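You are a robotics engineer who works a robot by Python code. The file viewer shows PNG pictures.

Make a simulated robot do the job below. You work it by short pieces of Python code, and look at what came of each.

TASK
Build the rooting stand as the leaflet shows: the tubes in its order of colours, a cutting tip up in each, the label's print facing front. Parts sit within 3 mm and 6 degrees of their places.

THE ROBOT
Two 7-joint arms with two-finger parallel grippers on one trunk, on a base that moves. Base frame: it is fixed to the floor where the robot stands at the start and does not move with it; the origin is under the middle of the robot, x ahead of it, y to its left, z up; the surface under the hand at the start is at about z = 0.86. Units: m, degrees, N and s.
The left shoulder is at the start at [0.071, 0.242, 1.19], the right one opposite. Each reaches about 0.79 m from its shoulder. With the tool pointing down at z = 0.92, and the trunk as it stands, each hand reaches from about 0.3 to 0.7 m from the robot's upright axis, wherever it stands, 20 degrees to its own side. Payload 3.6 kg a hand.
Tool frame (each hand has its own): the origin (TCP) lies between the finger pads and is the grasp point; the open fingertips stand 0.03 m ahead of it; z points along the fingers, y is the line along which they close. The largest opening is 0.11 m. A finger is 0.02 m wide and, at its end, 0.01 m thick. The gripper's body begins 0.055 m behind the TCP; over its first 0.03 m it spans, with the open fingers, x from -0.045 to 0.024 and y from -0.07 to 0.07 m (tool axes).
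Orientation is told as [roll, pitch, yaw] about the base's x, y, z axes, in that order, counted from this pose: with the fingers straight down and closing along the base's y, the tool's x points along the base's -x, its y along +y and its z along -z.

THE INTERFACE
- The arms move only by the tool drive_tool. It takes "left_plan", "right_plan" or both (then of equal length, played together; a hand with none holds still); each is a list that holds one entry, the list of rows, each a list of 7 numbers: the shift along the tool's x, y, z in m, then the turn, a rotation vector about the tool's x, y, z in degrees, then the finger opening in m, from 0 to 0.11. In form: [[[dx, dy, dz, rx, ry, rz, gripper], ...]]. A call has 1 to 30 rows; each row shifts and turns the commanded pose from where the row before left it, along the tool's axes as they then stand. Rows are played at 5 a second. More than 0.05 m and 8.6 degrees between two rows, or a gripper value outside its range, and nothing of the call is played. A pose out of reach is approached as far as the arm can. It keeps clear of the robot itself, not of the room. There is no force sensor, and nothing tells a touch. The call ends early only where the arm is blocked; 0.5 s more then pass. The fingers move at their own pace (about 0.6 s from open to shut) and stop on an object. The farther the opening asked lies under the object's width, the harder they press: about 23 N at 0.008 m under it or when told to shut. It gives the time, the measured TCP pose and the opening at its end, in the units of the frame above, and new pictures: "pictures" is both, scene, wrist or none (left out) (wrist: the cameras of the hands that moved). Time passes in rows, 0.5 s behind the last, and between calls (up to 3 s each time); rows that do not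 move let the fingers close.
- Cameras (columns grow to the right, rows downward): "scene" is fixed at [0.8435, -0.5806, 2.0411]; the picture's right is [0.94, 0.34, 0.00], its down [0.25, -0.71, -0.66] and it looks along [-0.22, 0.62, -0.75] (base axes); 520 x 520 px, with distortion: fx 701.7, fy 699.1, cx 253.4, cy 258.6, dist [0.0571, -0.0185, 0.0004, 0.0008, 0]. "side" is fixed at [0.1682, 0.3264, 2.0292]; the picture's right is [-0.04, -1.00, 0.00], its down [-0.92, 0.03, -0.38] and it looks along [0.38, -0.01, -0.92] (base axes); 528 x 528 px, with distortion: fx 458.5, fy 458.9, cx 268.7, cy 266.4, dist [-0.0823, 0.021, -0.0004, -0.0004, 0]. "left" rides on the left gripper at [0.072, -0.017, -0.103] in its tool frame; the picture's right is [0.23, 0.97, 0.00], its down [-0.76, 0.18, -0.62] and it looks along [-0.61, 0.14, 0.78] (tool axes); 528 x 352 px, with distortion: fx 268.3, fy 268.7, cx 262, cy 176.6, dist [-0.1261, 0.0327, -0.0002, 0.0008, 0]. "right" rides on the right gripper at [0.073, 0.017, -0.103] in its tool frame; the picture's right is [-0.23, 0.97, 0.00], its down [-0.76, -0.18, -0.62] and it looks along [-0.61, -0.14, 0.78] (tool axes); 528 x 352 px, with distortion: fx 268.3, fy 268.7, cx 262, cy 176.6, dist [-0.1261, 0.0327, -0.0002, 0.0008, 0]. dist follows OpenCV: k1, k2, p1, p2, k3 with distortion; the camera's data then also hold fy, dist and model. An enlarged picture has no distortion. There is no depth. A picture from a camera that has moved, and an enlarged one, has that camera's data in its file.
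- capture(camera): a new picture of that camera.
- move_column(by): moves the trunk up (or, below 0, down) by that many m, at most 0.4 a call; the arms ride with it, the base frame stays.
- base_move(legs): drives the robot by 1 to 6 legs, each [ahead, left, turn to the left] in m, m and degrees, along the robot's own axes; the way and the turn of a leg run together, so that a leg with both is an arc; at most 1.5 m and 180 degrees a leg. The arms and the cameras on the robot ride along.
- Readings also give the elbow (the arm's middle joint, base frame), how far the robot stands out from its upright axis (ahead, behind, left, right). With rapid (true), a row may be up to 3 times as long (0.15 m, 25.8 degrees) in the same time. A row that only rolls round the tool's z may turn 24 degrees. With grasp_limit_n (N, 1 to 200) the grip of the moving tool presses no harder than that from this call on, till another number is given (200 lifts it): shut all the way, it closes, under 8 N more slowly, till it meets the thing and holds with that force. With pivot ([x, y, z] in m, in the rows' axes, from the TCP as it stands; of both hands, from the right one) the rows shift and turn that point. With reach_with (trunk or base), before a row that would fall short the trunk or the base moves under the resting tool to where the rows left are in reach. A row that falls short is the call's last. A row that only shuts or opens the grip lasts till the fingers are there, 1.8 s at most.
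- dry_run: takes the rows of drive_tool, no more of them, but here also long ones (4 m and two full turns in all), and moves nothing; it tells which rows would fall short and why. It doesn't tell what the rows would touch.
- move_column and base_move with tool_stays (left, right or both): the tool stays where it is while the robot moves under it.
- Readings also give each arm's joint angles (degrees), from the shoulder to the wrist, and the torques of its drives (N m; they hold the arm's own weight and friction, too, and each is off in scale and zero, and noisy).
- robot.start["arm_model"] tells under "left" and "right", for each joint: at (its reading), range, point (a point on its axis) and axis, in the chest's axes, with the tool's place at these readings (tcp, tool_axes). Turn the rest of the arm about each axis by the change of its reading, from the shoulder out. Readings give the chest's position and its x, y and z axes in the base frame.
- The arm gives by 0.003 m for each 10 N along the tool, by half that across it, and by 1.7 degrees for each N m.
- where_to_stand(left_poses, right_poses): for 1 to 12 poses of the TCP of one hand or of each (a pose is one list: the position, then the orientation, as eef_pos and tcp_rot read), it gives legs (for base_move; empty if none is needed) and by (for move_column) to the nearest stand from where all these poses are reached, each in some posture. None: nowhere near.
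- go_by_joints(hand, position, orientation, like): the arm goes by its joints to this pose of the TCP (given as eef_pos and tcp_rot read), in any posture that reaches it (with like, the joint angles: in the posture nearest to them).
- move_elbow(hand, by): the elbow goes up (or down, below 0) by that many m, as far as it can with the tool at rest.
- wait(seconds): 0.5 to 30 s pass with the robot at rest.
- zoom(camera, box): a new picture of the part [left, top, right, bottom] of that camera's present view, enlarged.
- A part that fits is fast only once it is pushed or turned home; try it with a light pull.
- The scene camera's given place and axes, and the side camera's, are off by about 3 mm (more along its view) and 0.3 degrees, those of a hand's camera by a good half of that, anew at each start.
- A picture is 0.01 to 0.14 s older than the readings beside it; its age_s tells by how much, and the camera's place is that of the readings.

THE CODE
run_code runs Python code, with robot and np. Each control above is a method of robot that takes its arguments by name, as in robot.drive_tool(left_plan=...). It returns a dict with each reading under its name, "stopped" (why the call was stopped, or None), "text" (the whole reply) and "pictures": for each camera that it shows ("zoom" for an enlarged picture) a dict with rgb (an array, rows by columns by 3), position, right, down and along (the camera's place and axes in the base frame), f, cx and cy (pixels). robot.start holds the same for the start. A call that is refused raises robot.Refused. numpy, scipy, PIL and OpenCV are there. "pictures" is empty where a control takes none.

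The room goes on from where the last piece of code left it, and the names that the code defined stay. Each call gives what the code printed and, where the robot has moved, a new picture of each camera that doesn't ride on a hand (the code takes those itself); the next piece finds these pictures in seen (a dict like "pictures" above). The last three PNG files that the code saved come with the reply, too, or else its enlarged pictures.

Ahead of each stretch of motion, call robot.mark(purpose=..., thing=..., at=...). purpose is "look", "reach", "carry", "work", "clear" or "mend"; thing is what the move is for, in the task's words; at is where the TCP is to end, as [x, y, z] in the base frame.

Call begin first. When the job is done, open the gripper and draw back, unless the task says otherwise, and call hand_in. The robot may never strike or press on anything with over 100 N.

Request:
begin()

```text
The code runs in /workdir/runs/start0.
time_s: 0.0
left_eef_pos: [0.4576, 0.3489, 1.2059]
left_tcp_rot: [-0.1, 0.0, 0.1]
left_width: 0.1102
left_joint angles: [133.5, 58.4, -100.0, 94.5, 163.7, -139.3, 91.3]
left_joint torques: [11.02, -4.98, 6.49, -1.97, 0.05, -0.03, -0.03]
left_elbow: [0.2305, 0.4912, 1.293]
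right_eef_pos: [0.4383, -0.0794, 1.1917]
right_tcp_rot: [0.0, 0.1, -0.1]
right_width: 0.1099
right_joint angles: [133.5, 23.8, -100.0, 96.4, -94.1, 111.9, -146.3]
right_joint torques: [12.68, 0.65, 5.71, -2.76, -0.18, -0.15, 0.04]
right_elbow: [0.3176, -0.3435, 1.3581]
trunk travel left (down, up): [-0.306, 0.457]
robot x, y, heading: [0.0037, 0.0003, -0.2]
stands out: [0.508, 0.27, 0.561, 0.406]
chest position: [0.0517, 0.0002, 1.1921]
chest axes: [[0.9898, 0.0, -0.1427], [0.0, 1.0, -0.0001], [0.1427, 0.0001, 0.9898]]
at 0 s; pictures: scene, side
```

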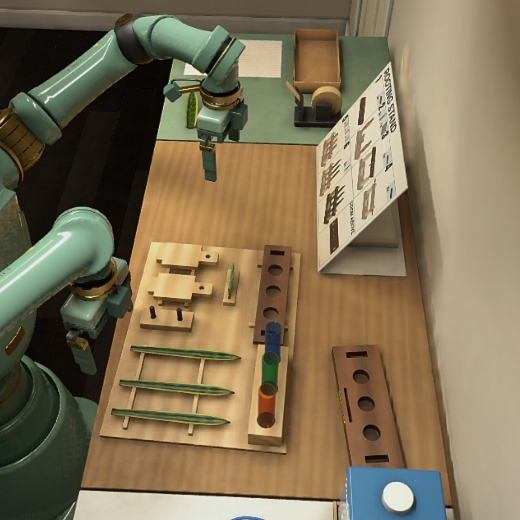

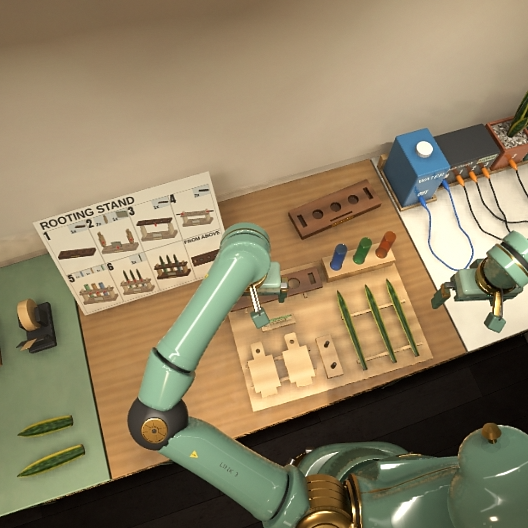

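```python
from PIL import Image
import cv2, os
def save(img,name,scale=1):
    im=Image.fromarray(np.asarray(img).astype(np.uint8))
    if scale!=1: im=im.resize((int(im.width*scale),int(im.height*scale)),Image.LANCZOS)
    im.save(name)
print(robot.start.keys())
print(robot.start['arm_model'])
r=robot.zoom(camera='side',box=[25,160,235,330])
z=r['pictures']['zoom']; print({k:(v if k!='rgb' else v.shape) for k,v in z.items()})
save(z['rgb'],'a.png')
print(r['text'])
```

```text
dict_keys(['stopped', 'text', 'time_s', 'left_eef_pos', 'left_tcp_rot', 'left_width', 'left_joint angles', 'left_joint torques', 'left_elbow', 'right_eef_pos', 'right_tcp_rot', 'right_width', 'right_joint angles', 'right_joint torques', 'right_elbow', 'trunk travel left (down, up)', 'robot x, y, heading', 'stands out', 'chest position', 'chest axes', 'pictures', 'arm_model'])
{'left': {'at': [133.5, 58.41, -99.98, 94.49, 163.74, -139.31, 91.3], 'range': [[-66.0, 170.0], [-23.0, 147.0], [-147.0, 147.0], [2.0, 144.0], [-164.0, 164.0], [-164.0, 164.0], [-172.0, 172.0]], 'point': [[0.0193, 0.1735, 0.0002], [0.0193, 0.2416, 0.0002], [0.0549, 0.3213, 0.034], [0.159, 0.4923, 0.126], [0.2358, 0.4623, 0.1765], [0.3721, 0.3485, 0.2592], [0.38, 0.3485, 0.2048]], 'axis': [[0.0, -1.0, -0.0001], [-0.6887, -0.0001, 0.725], [-0.3798, -0.8518, -0.3609], [0.5713, 0.0909, -0.8157], [-0.6956, 0.581, -0.4225], [-0.9284, 0.019, 0.371], [-0.1432, 0.0001, 0.9897]], 'slides': [False, False, False, False, False, False, False], 'tcp': [0.3993, 0.3485, 0.0711], 'tool_axes': [[-0.9897, -0.0008, -0.1432], [-0.0008, 1.0, -0.0002], [0.1432, -0.0001, -0.9897]]}, 'right': {'at': [133.48, 23.84, -99.97, 96.43, -94.08, 111.86, -146.31], 'range': [[-66.0, 170.0], [-23.0, 147.0], [-147.0, 147.0], [2.0, 144.0], [-164.0, 164.0], [-164.0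, 164.0], [-172.0, 172.0]], 'point': [[0.0193, -0.1738, 0.0002], [0.0193, -0.2419, 0.0002], [0.0814, -0.2797, 0.0591], [0.2382, -0.3417, 0.201], [0.2893, -0.2638, 0.2268], [0.3541, -0.0796, 0.2419], [0.3619, -0.0796, 0.1875]], 'axis': [[0.0, -1.0, -0.0001], [0.6885, 0.0001, -0.7252], [0.6633, -0.4042, 0.6297], [-0.6274, 0.1583, 0.7625], [0.3309, 0.9405, 0.0771], [-0.4046, 0.7204, -0.5633], [0.1422, 0.0002, -0.9898]], 'slides': [False, False, False, False, False, False, False], 'tcp': [0.3811, -0.0796, 0.0539], 'tool_axes': [[-0.9898, -0.0004, -0.1423], [-0.0004, 1.0, 0.0001], [0.1422, 0.0002, -0.9898]]}}
{'position': array([0.1682, 0.3264, 2.0292]), 'right': array([-0.0375, -0.9993,  0.    ]), 'down': array([-0.9223,  0.0346, -0.3848]), 'along': array([ 0.3845, -0.0144, -0.923 ]), 'f': 1118.6, 'cx': 610.2, 'cy': 317.4, 'age_s': 0.082, 'rgb': (528, 528, 3)}
2.44 times; it has an f, cx and cy of its own
at 0 s; pictures: a.png
```

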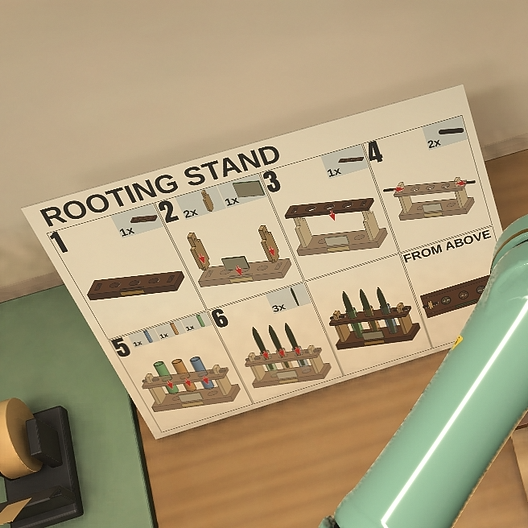

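```python
def zoom(cam,box,name=None,scale=1):
    r=robot.zoom(camera=cam,box=box); z=r['pictures']['zoom']
    if name: save(z['rgb'],name,scale)
    return z
zoom('side',[40,200,135,295],'a.png',2)
zoom('side',[130,180,225,275],'b.png',2)
zoom('side',[70,240,165,335],'c.png',2)
```

```text
at 0 s; pictures: a.png, b.png, c.png
```

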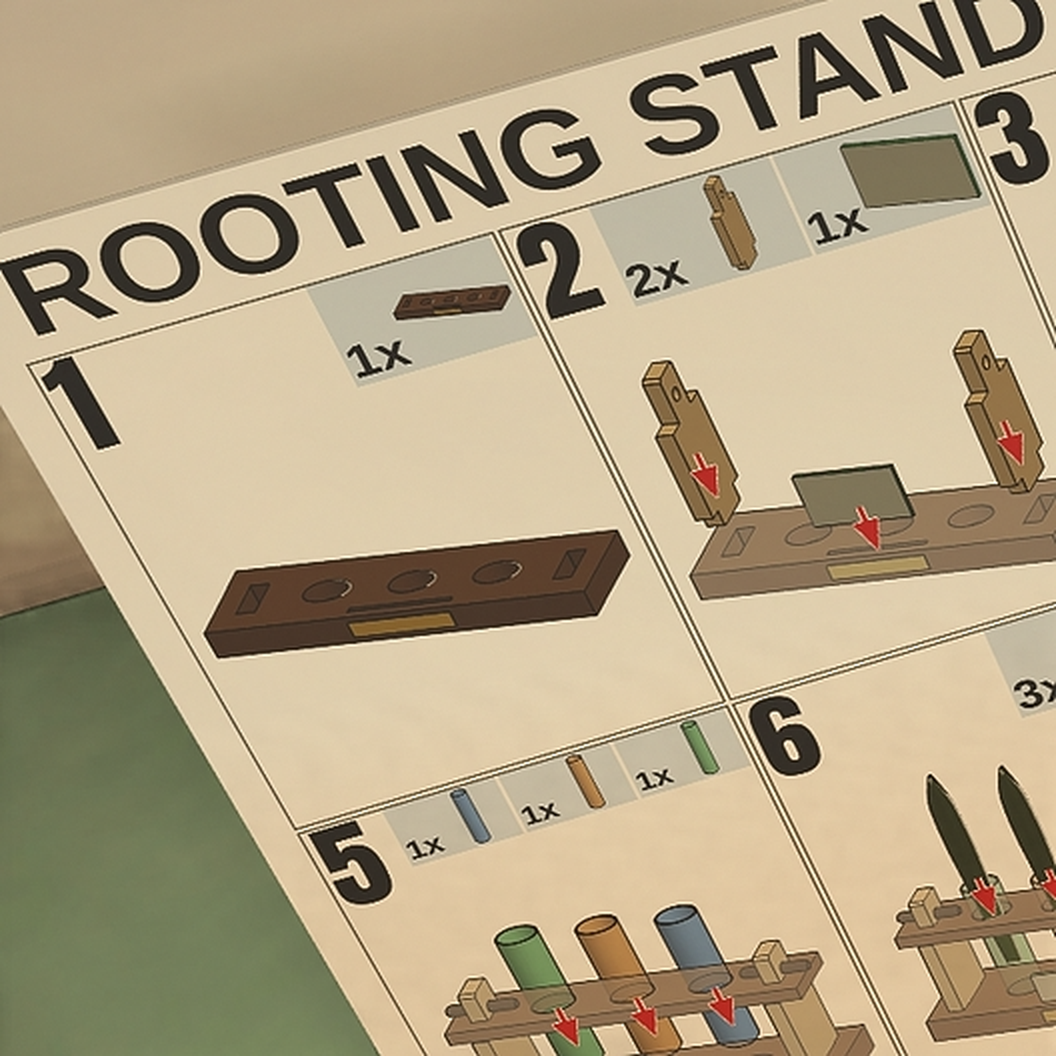

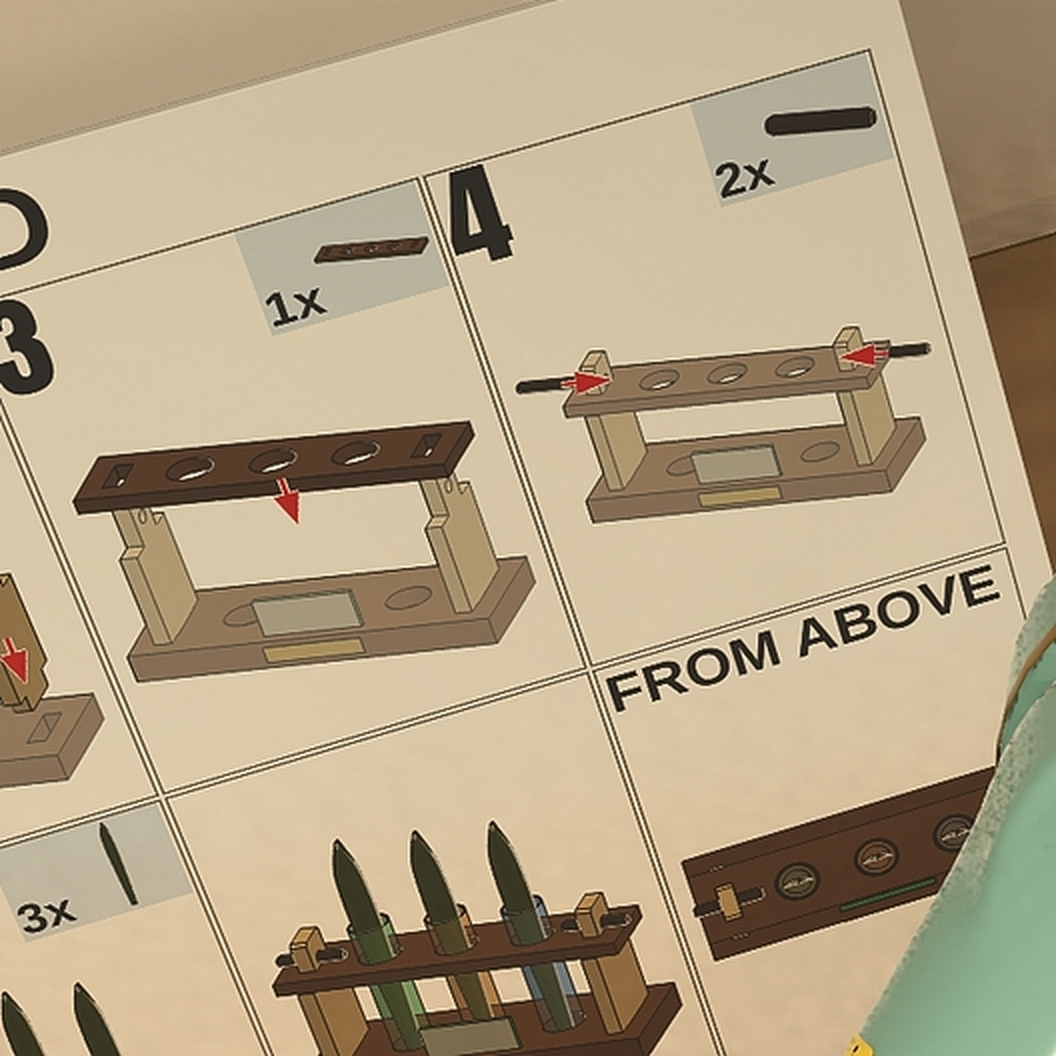

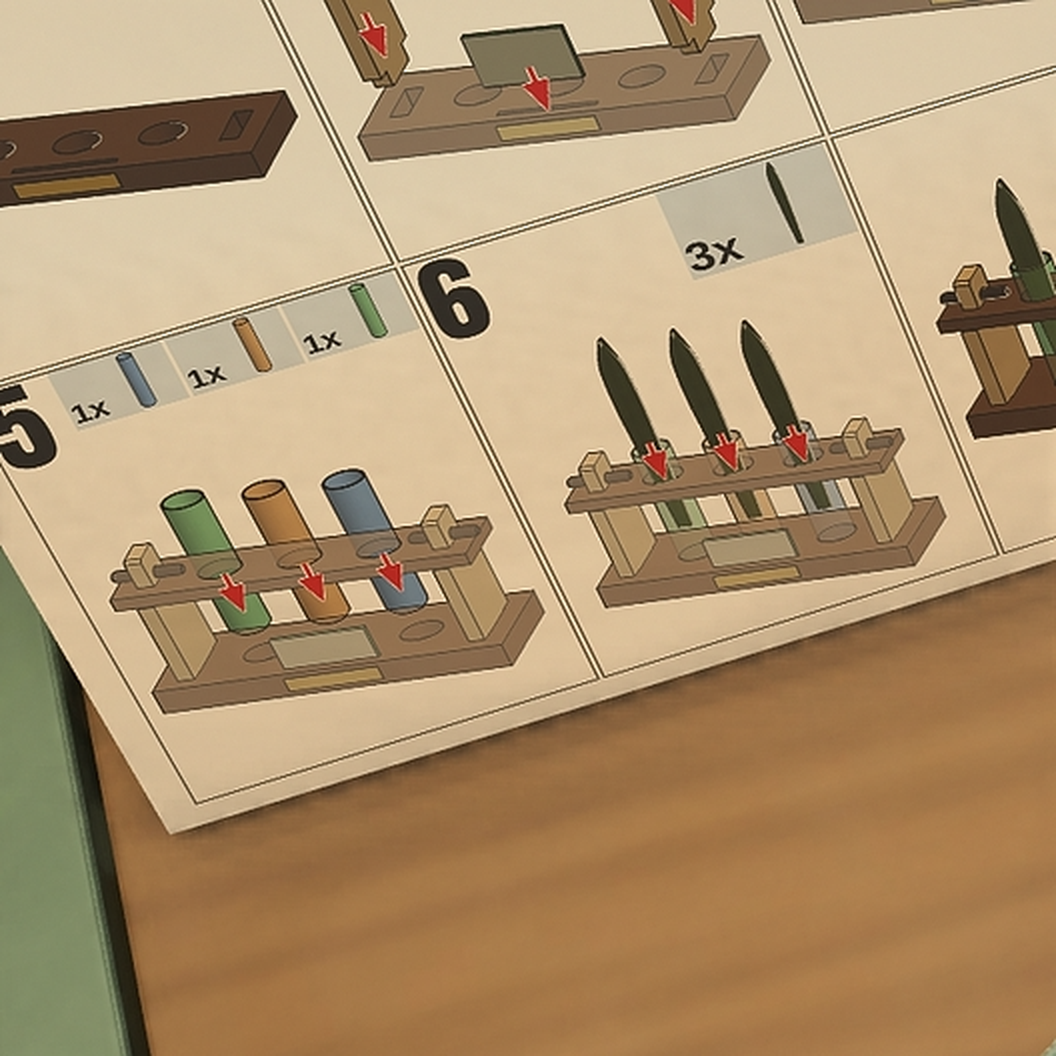

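```python
zoom('side',[220,170,440,390],'a.png',2)
zoom('scene',[90,230,320,460],'b.png',2)
zoom('side',[135,225,225,315],'c.png',2)
```

```text
at 0 s; pictures: a.png, b.png, c.png
```

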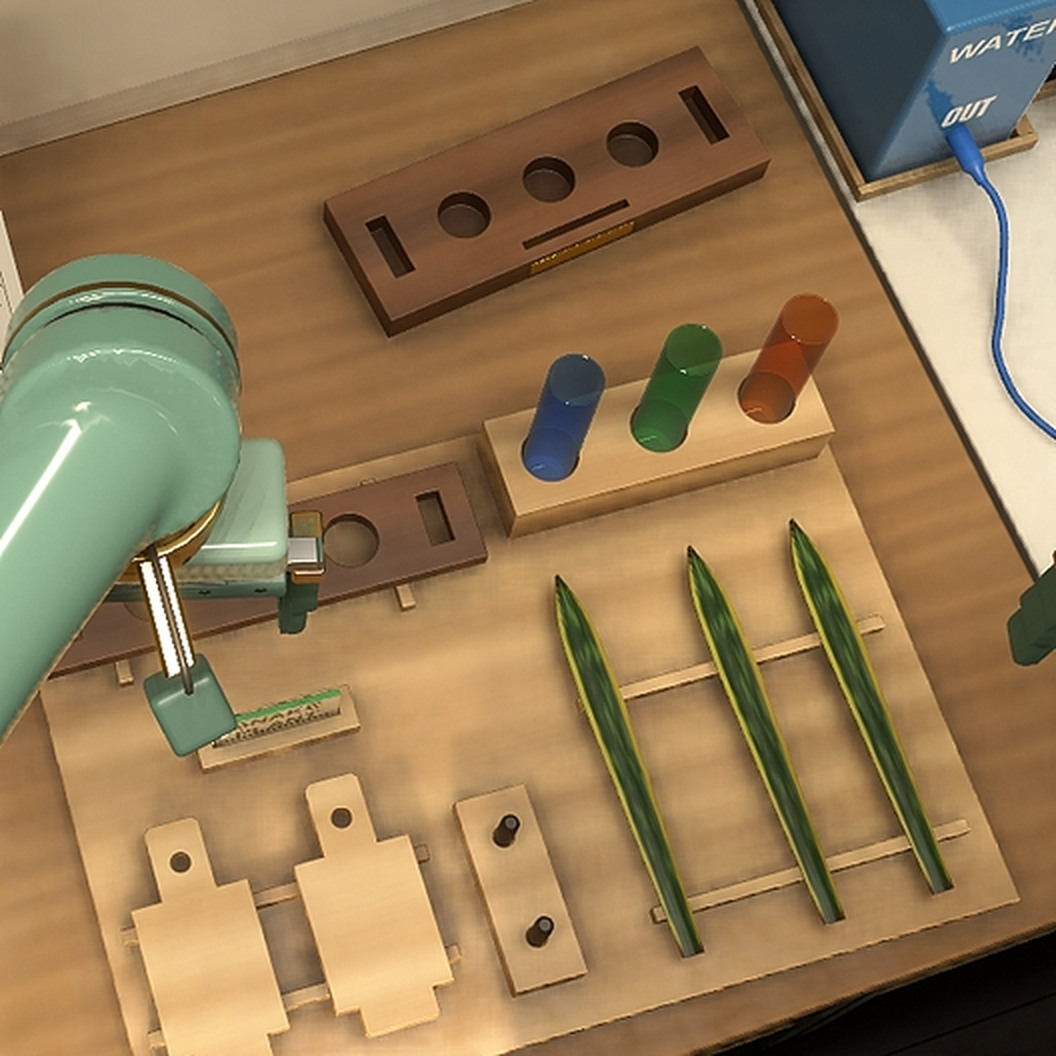

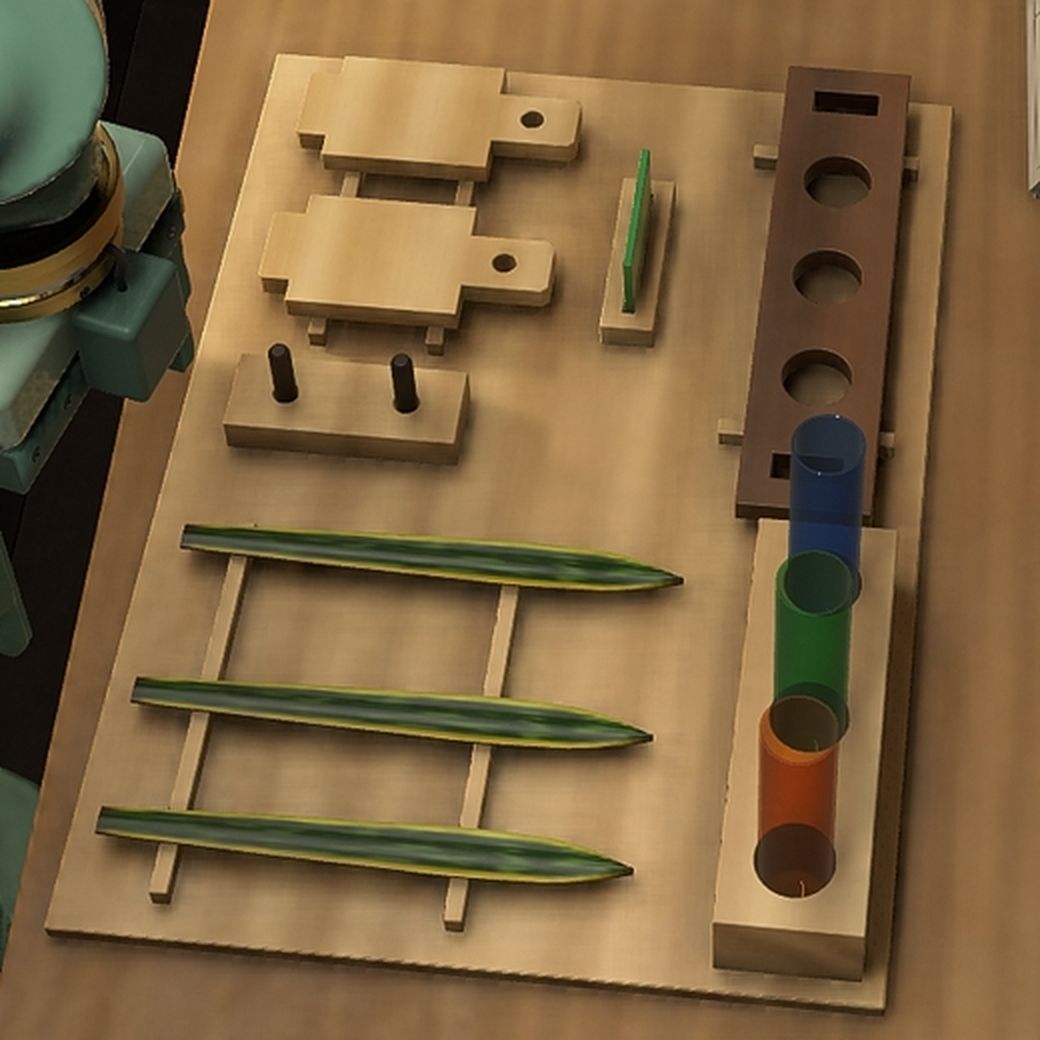

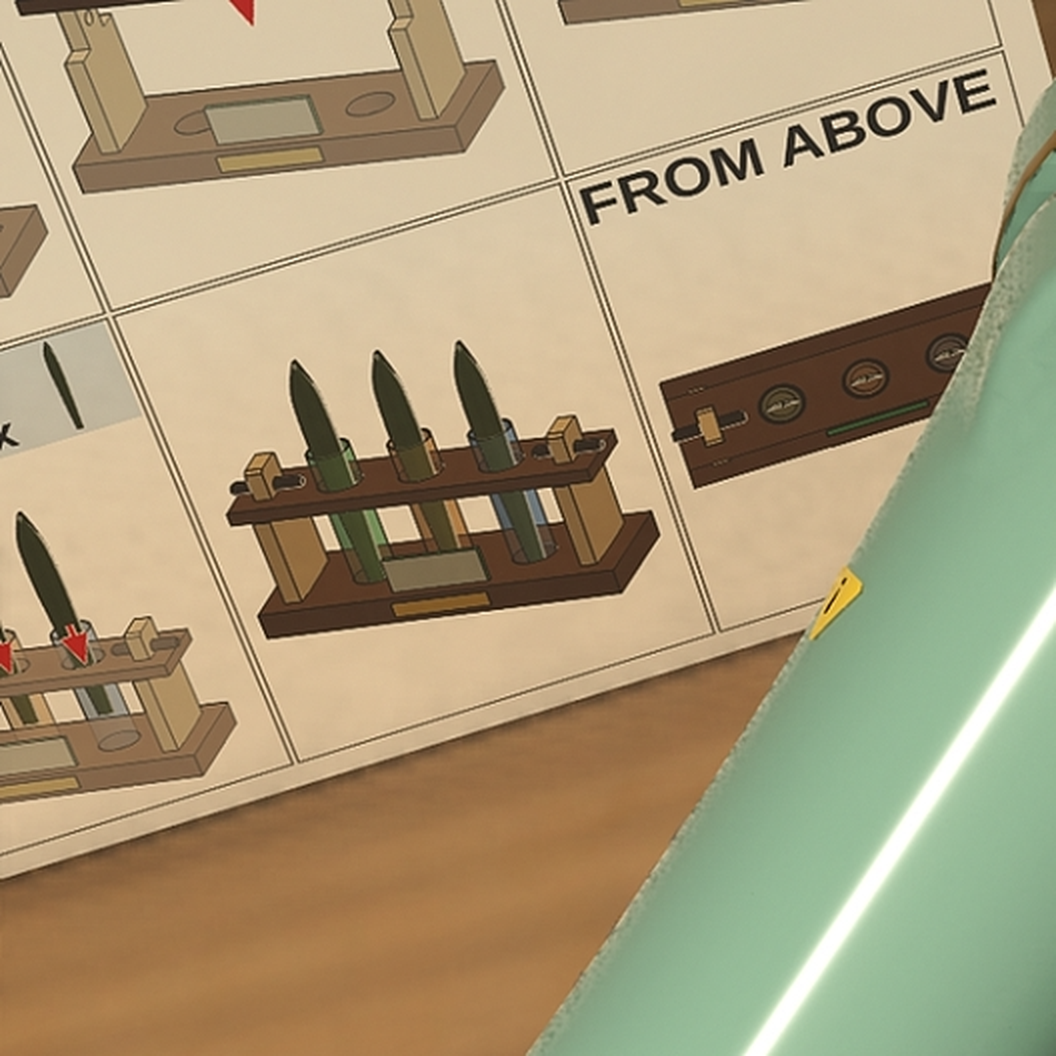

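```python
P0={}
for c in ['left','right','scene','side']:
    r=robot.capture(camera=c); P0[c]=r['pictures'][c]
    print(c,{k:(v if k!='rgb' else v.shape) for k,v in P0[c].items()})
save(P0['left']['rgb'],'a.png',2); save(P0['right']['rgb'],'b.png',2)
zoom('scene',[310,330,450,470],'c.png',2)
```

```text
left {'position': array([0.3855, 0.3329, 1.3081]), 'right': array([-2.277e-01,  9.738e-01,  3.000e-04]), 'down': array([0.7616, 0.178 , 0.6231]), 'along': array([ 0.6067,  0.142 , -0.7822]), 'f': 268.3, 'cx': 262.0, 'cy': 176.6, 'fy': 268.7, 'dist': array([-0.1261,  0.0327, -0.0002,  0.0008,  0.    ]), 'model': 'radial', 'age_s': 0.031, 'rgb': (352, 528, 3)}
right {'position': array([ 0.3662, -0.0628,  1.2948]), 'right': array([2.276e-01, 9.737e-01, 5.000e-04]), 'down': array([ 0.7615, -0.1784,  0.6232]), 'along': array([ 0.6069, -0.1414, -0.7821]), 'f': 268.3, 'cx': 262.0, 'cy': 176.6, 'fy': 268.7, 'dist': array([-0.1261,  0.0327, -0.0002,  0.0008,  0.    ]), 'model': 'radial', 'age_s': 0.034, 'rgb': (352, 528, 3)}
scene {'position': array([ 0.8435, -0.5806,  2.0411]), 'right': array([0.9417, 0.3363, 0.    ]), 'down': array([ 0.2535, -0.7097, -0.6573]), 'along': array([-0.2211,  0.619 , -0.7536]), 'f': 701.7, 'cx': 253.4, 'cy': 258.6, 'fy': 699.1, 'dist': array([ 0.0571, -0.0185,  0.0004,  0.0008,  0.    ]), 'model': 'radial', 'age_s': 0.092, 'rgb': (520, 520, 3)}
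side {'position': array([0.1682, 0.3264, 2.0292]), 'right': array([-0.0375, -0.9993,  0.    ]), 'down': array([-0.9223,  0.0346, -0.3848]), 'along': array([ 0.3845, -0.0144, -0.923 ]), 'f': 458.5, 'cx': 268.7, 'cy': 266.4, 'fy': 458.9, 'dist': array([-0.0823,  0.021 , -0.0004, -0.0004,  0.    ]), 'model': 'radial', 'age_s': 0.082, 'rgb': (528, 528, 3)}
at 0 s; pictures: a.png, b.png, c.png
```

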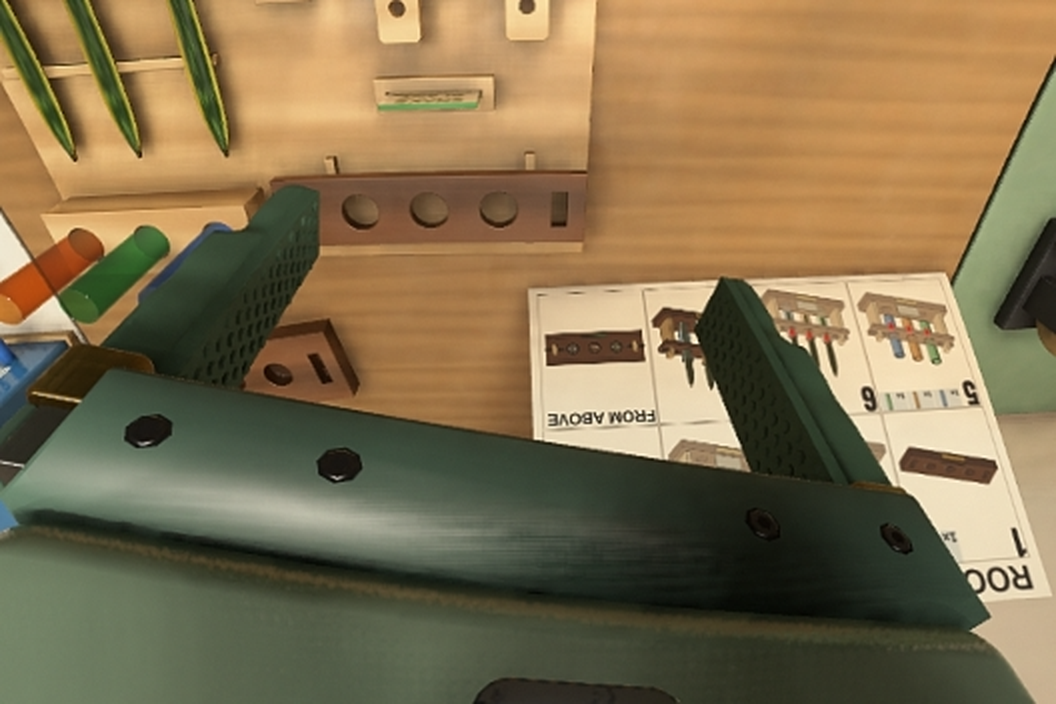

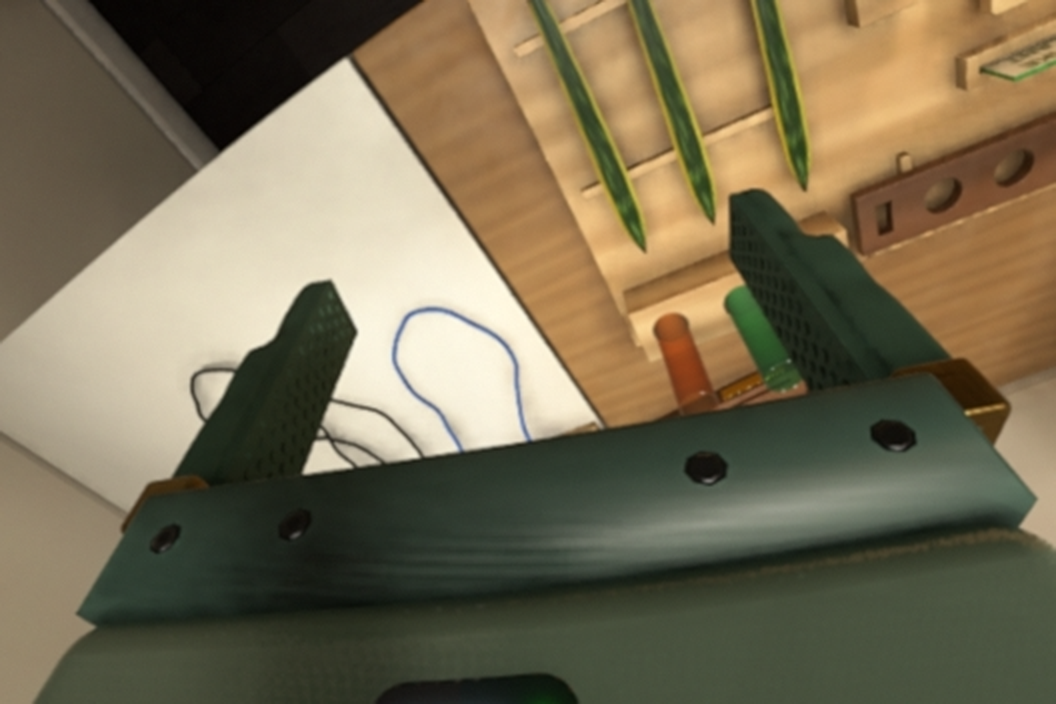

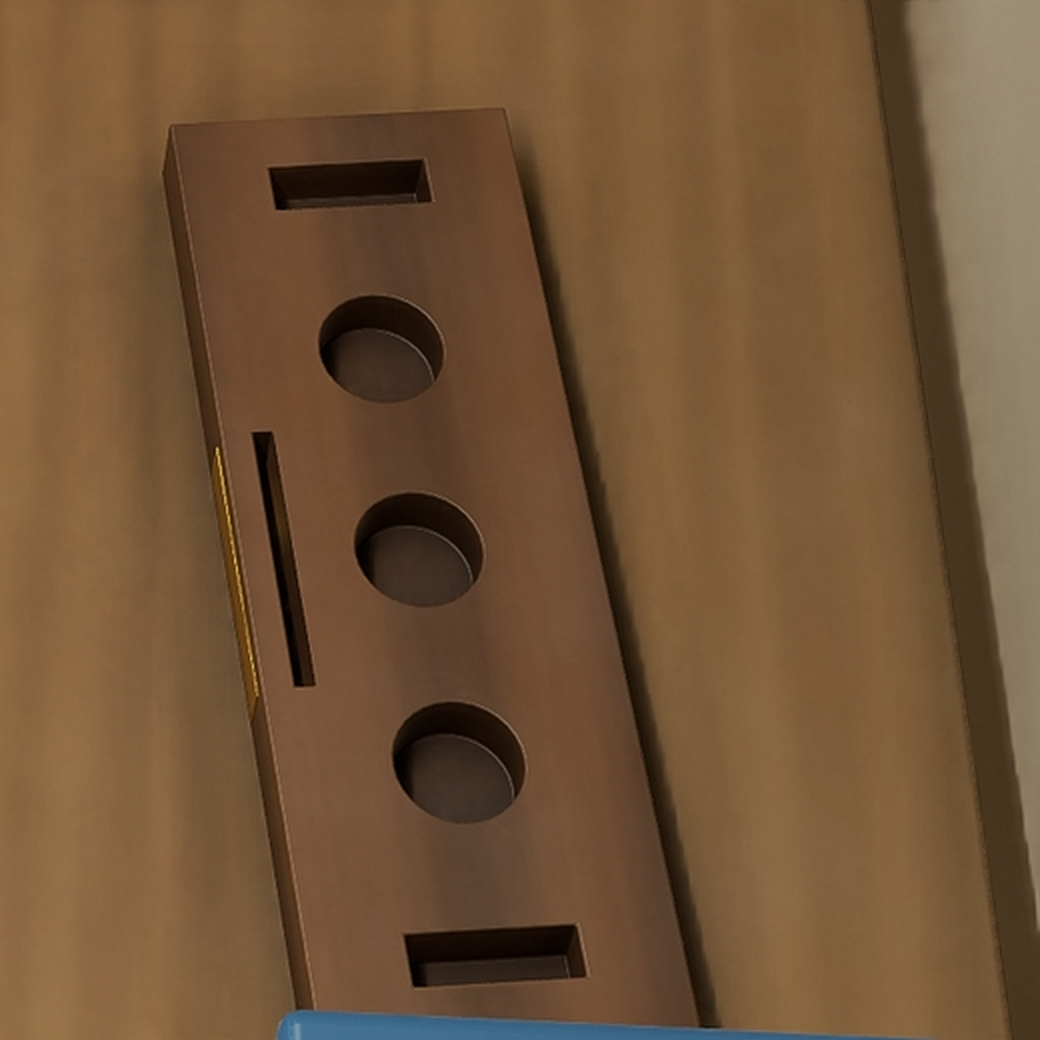

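```python
import pickle
from scipy.spatial.transform import Rotation as Rot
from scipy.optimize import least_squares
np.set_printoptions(precision=4,suppress=True,linewidth=160)
def camR(c):
    R=np.array([c['right'],c['down'],c['along']],float)
    u,s,vt=np.linalg.svd(R); return u@vt
def proj(c,P):
    P=np.asarray(P,float); q=(P-np.asarray(c['position']))@camR(c).T
    x=q[...,0]/q[...,2]; y=q[...,1]/q[...,2]
    if c.get('dist') is not None:
        k1,k2,p1,p2,k3=c['dist']; r2=x*x+y*y; d=1+k1*r2+k2*r2*r2+k3*r2**3
        x,y=x*d+2*p1*x*y+p2*(r2+2*x*x), y*d+p1*(r2+2*y*y)+2*p2*x*y
    return np.stack([c['f']*x+c['cx'],c.get('fy',c['f'])*y+c['cy']],-1)
def ray(c,uv):
    uv=np.asarray(uv,float)
    x=(uv[...,0]-c['cx'])/c['f']; y=(uv[...,1]-c['cy'])/c.get('fy',c['f'])
    if c.get('dist') is not None:
        k1,k2,p1,p2,k3=c['dist']; x0,y0=x.copy(),y.copy()
        for i in range(30):
            r2=x*x+y*y; d=1+k1*r2+k2*r2*r2+k3*r2**3
            x,y=(x0-2*p1*x*y-p2*(r2+2*x*x))/d,(y0-p1*(r2+2*y*y)-2*p2*x*y)/d
    d=np.stack([x,y,np.ones_like(x)],-1)@camR(c)
    return d/np.linalg.norm(d,axis=-1,keepdims=True)
def onz(c,uv,z):
    d=ray(c,uv); p=np.asarray(c['position']); t=(z-p[2])/d[...,2]
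    return p+d*t[...,None]
def tri(obs):
    A=np.zeros((3,3)); b=np.zeros(3)
    for c,uv in obs:
        d=ray(c,uv); M=np.eye(3)-np.outer(d,d); A+=M; b+=M@np.asarray(c['position'])
    X=np.linalg.solve(A,b)
    res=[np.linalg.norm(np.cross(X-np.asarray(c['position']),ray(c,uv))) for c,uv in obs]
    return X,np.array(res)
def tiles(cam,box,size=86,step=70):
    T=[]
    for t in range(box[1],box[3],step):
        for l in range(box[0],box[2],step):
            W=520 if cam=='scene' else 528
            l2=min(l,W-size); t2=min(t,W-size)
            T.append(zoom(cam,[l2,t2,l2+size,t2+size]))
    return T
def ortho(T,center,z,half,res=0.0002,yaw=0):
    # top view: image up = direction yaw (deg), image right = yaw-90
    n=int(2*half/res); a=np.radians(yaw); ex=np.array([np.cos(a),np.sin(a),0]); ey=np.array([-np.sin(a),np.cos(a),0])
    jj,ii=np.meshgrid(np.arange(n),np.arange(n))
    P=np.array([center[0],center[1],z])+((n/2-ii)*res)[...,None]*ex+((n/2-jj)*res)[...,None]*ey
    out=np.zeros((n,n,3),np.uint8); best=np.full((n,n),-1.0)
    for c in T:
        uv=proj(c,P).astype(np.float32); h,w=c['rgb'].shape[:2]
        m=np.minimum(np.minimum(uv[...,0],w-1-uv[...,0]),np.minimum(uv[...,1],h-1-uv[...,1]))
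        s=m>np.maximum(best,0)
        if s.any():
            im=cv2.remap(np.ascontiguousarray(c['rgb']),uv[...,0],uv[...,1],cv2.INTER_CUBIC); out[s]=im[s]; best[s]=m[s]
    return out
TS=tiles('side',[220,170,440,420]); TC=tiles('scene',[90,230,420,470])
print(len(TS),len(TC))
pickle.dump((TS,TC,P0),open('start.pkl','wb'))
a=ortho(TS,[0.58,0.19],0.87,0.3,0.0006,yaw=15); b=ortho(TC,[0.58,0.19],0.87,0.3,0.0006,yaw=15)
save(a,'a.png'); save(b,'b.png')
```

```text
16 20
at 0 s; pictures: a.png, b.png
```

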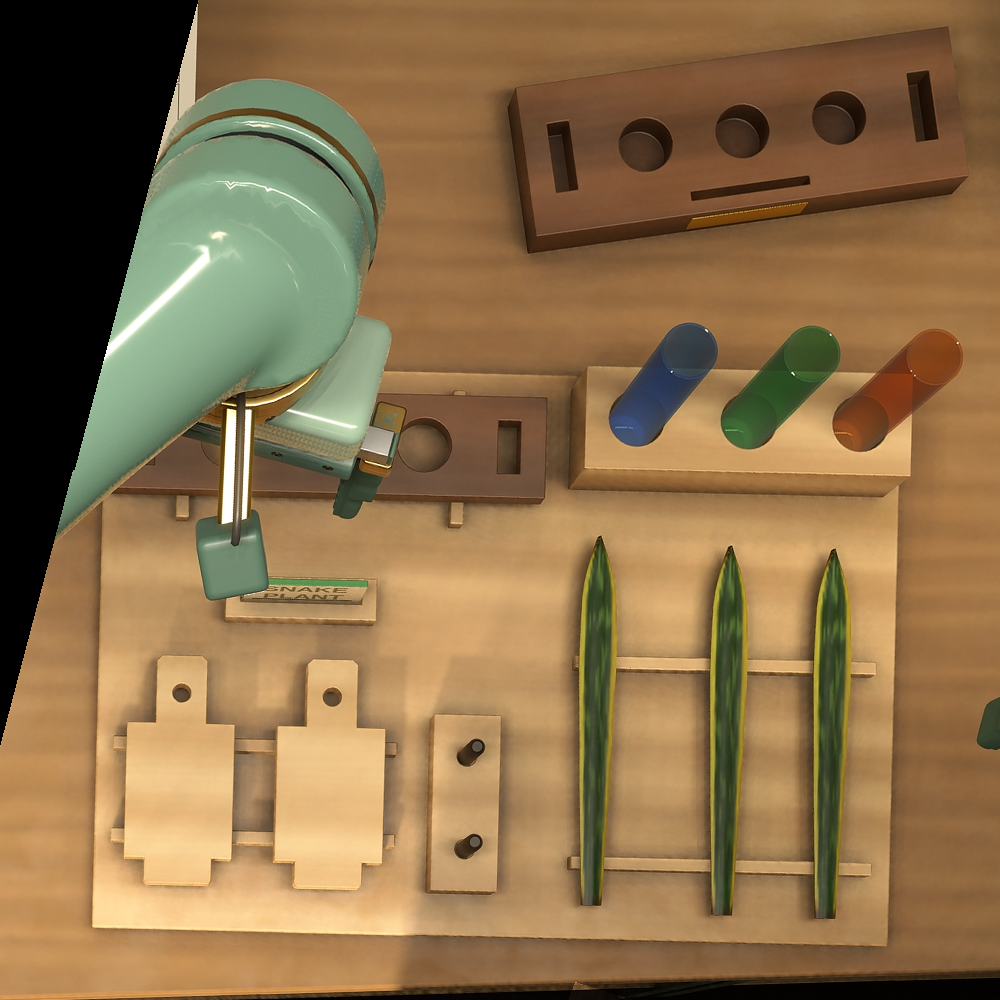

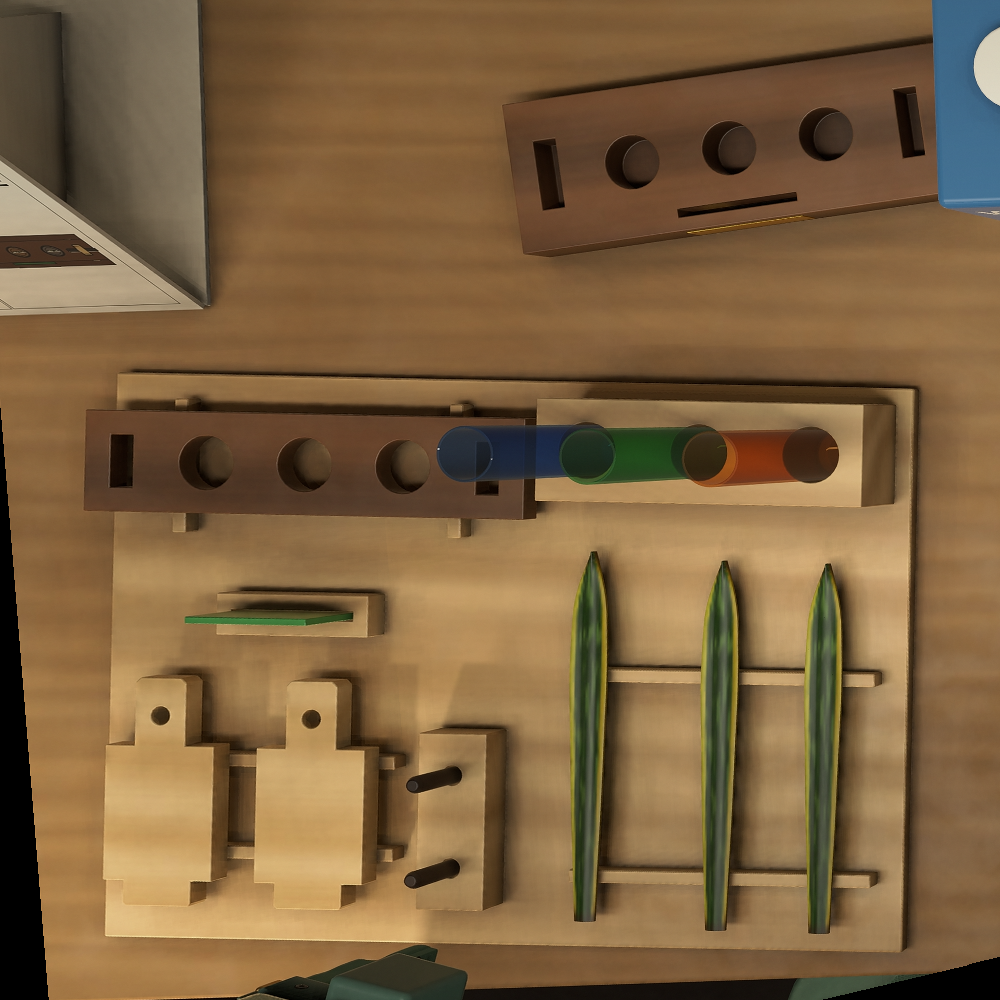

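```python
class O:
    def __init__(s,T,center,z,half,res,yaw):
        s.T=T; s.c=np.array([center[0],center[1],z]); s.res=res; s.n=int(2*half/res); a=np.radians(yaw)
        s.ex=np.array([np.cos(a),np.sin(a),0]); s.ey=np.array([-np.sin(a),np.cos(a),0])
        s.img=ortho(T,center,z,half,res,yaw); s.pos=np.asarray(T[0]['position'])
    def P(s,u,v): return s.c+(s.n/2-v)*s.res*s.ex+(s.n/2-u)*s.res*s.ey
    def at(s,u,v,z):
        p=s.P(u,v); d=p-s.pos; return s.pos+d*(z-s.pos[2])/d[2]
def tri2(lst):
    A=np.zeros((3,3)); b=np.zeros(3); L=[]
    for o,u,v in lst:
        d=o.P(u,v)-o.pos; d/=np.linalg.norm(d); M=np.eye(3)-np.outer(d,d); A+=M; b+=M@o.pos; L.append((o.pos,d))
    X=np.linalg.solve(A,b)
    return X,np.array([np.linalg.norm(np.cross(X-p,d)) for p,d in L])
oS=O(TS,[0.58,0.19],0.87,0.3,0.0006,15); oC=O(TC,[0.58,0.19],0.87,0.3,0.0006,15)
pts={'trayBL':((92,927),(105,936)),'trayBR':((886,945),(903,951)),'post1hole':((182,692),(160,715)),'post2hole':((332,696),(311,718)),
'h1':((645,144),(632,162)),'h2':((742,130),(729,147)),'h3':((839,117),(826,134)),'leaf1tip':((599,536),(594,551)),'leaf2tip':((730,546),(724,561)),'leaf3tip':((835,548),(828,563)),
'blue top':((690,350),(464,454)),'green top':((812,353),(587,455)),'or top':((935,356),(710,458)),'peg1':((477,746),(412,786)),'peg2':((475,841),(411,880)),'railh3':((425,444),(402,467)),
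'baseTL':((517,88),(503,105)),'baseBL':((536,235),(523,253))}
for k,(a,b) in pts.items():
    X,r=tri2([(oS,*a),(oC,*b)]); print(k,X,r)
```

```text
trayBL [0.2664 0.3579 0.8649] [0.004 0.004]
trayBR [ 0.3808 -0.1082  0.8615] [0.0036 0.0036]
post1hole [0.4122 0.3419 0.8883] [0.0038 0.0038]
post2hole [0.4332 0.2558 0.8873] [0.0037 0.0037]
h1 [0.7993 0.1612 0.8816] [0.0033 0.0033]
h2 [0.8227 0.1078 0.8813] [0.0031 0.0031]
h3 [0.8451 0.0541 0.8812] [0.0031 0.0031]
leaf1tip [0.5692 0.1261 0.8765] [0.0035 0.0035]
leaf2tip [0.5836 0.0493 0.877 ] [0.0035 0.0035]
leaf3tip [ 0.5986 -0.0113  0.8775] [0.0034 0.0034]
blue top [0.6316 0.1276 1.0061] [0.0032 0.0032]
green top [0.6475 0.0648 1.0051] [0.0029 0.0029]
or top [0.6629 0.0013 1.0049] [0.0029 0.0029]
peg1 [0.4205 0.1692 0.9151] [0.0038 0.0038]
peg2 [0.3675 0.1561 0.9142] [0.0036 0.0036]
railh3 [0.5907 0.2414 0.8887] [0.0037 0.0037]
baseTL [0.8119 0.2434 0.8821] [0.0029 0.0029]
baseBL [0.7303 0.2097 0.8818] [0.0033 0.0033]
at 0 s; pictures: none, as the robot has not moved
```

```python
zoom('scene',[0,260,260,520],'a.png',2)
zoom('side',[180,300,408,528],'b.png',2)
zoom('side',[330,90,500,260],'c.png',2)
for nm,l,r_ in [('rail L',[[0.822,0.108,0.99,0,0,-67]],None),('rail R',None,[[0.822,0.108,0.99,0,0,113]]),('label',[[0.79,0.095,0.93,0,0,23]],None),('rpost',[[0.865,0.009,0.98,0,-45,-67]],None)]:
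    kw={}
    if l: kw['left_poses']=l
    if r_: kw['right_poses']=r_
    try: print(nm,robot.where_to_stand(**kw)['text'])
    except Exception as e: print(nm,e)
```

```text
rail L legs: [[0.15, -0.225, 0.0], [0.0, 0.0, -30.0]]
by: -0.1
rail R legs: [[0.075, 0.0, 0.0], [0.0, 0.0, 60.0]]
by: -0.1
label legs: [[0.075, -0.075, 0.0], [0.0, 0.0, -30.0]]
by: -0.2
rpost legs: [[0.075, 0.0, 0.0], [0.0, 0.0, -60.0]]
by: -0.1
at 0 s; pictures: scene, side, a.png, b.png, c.png
```

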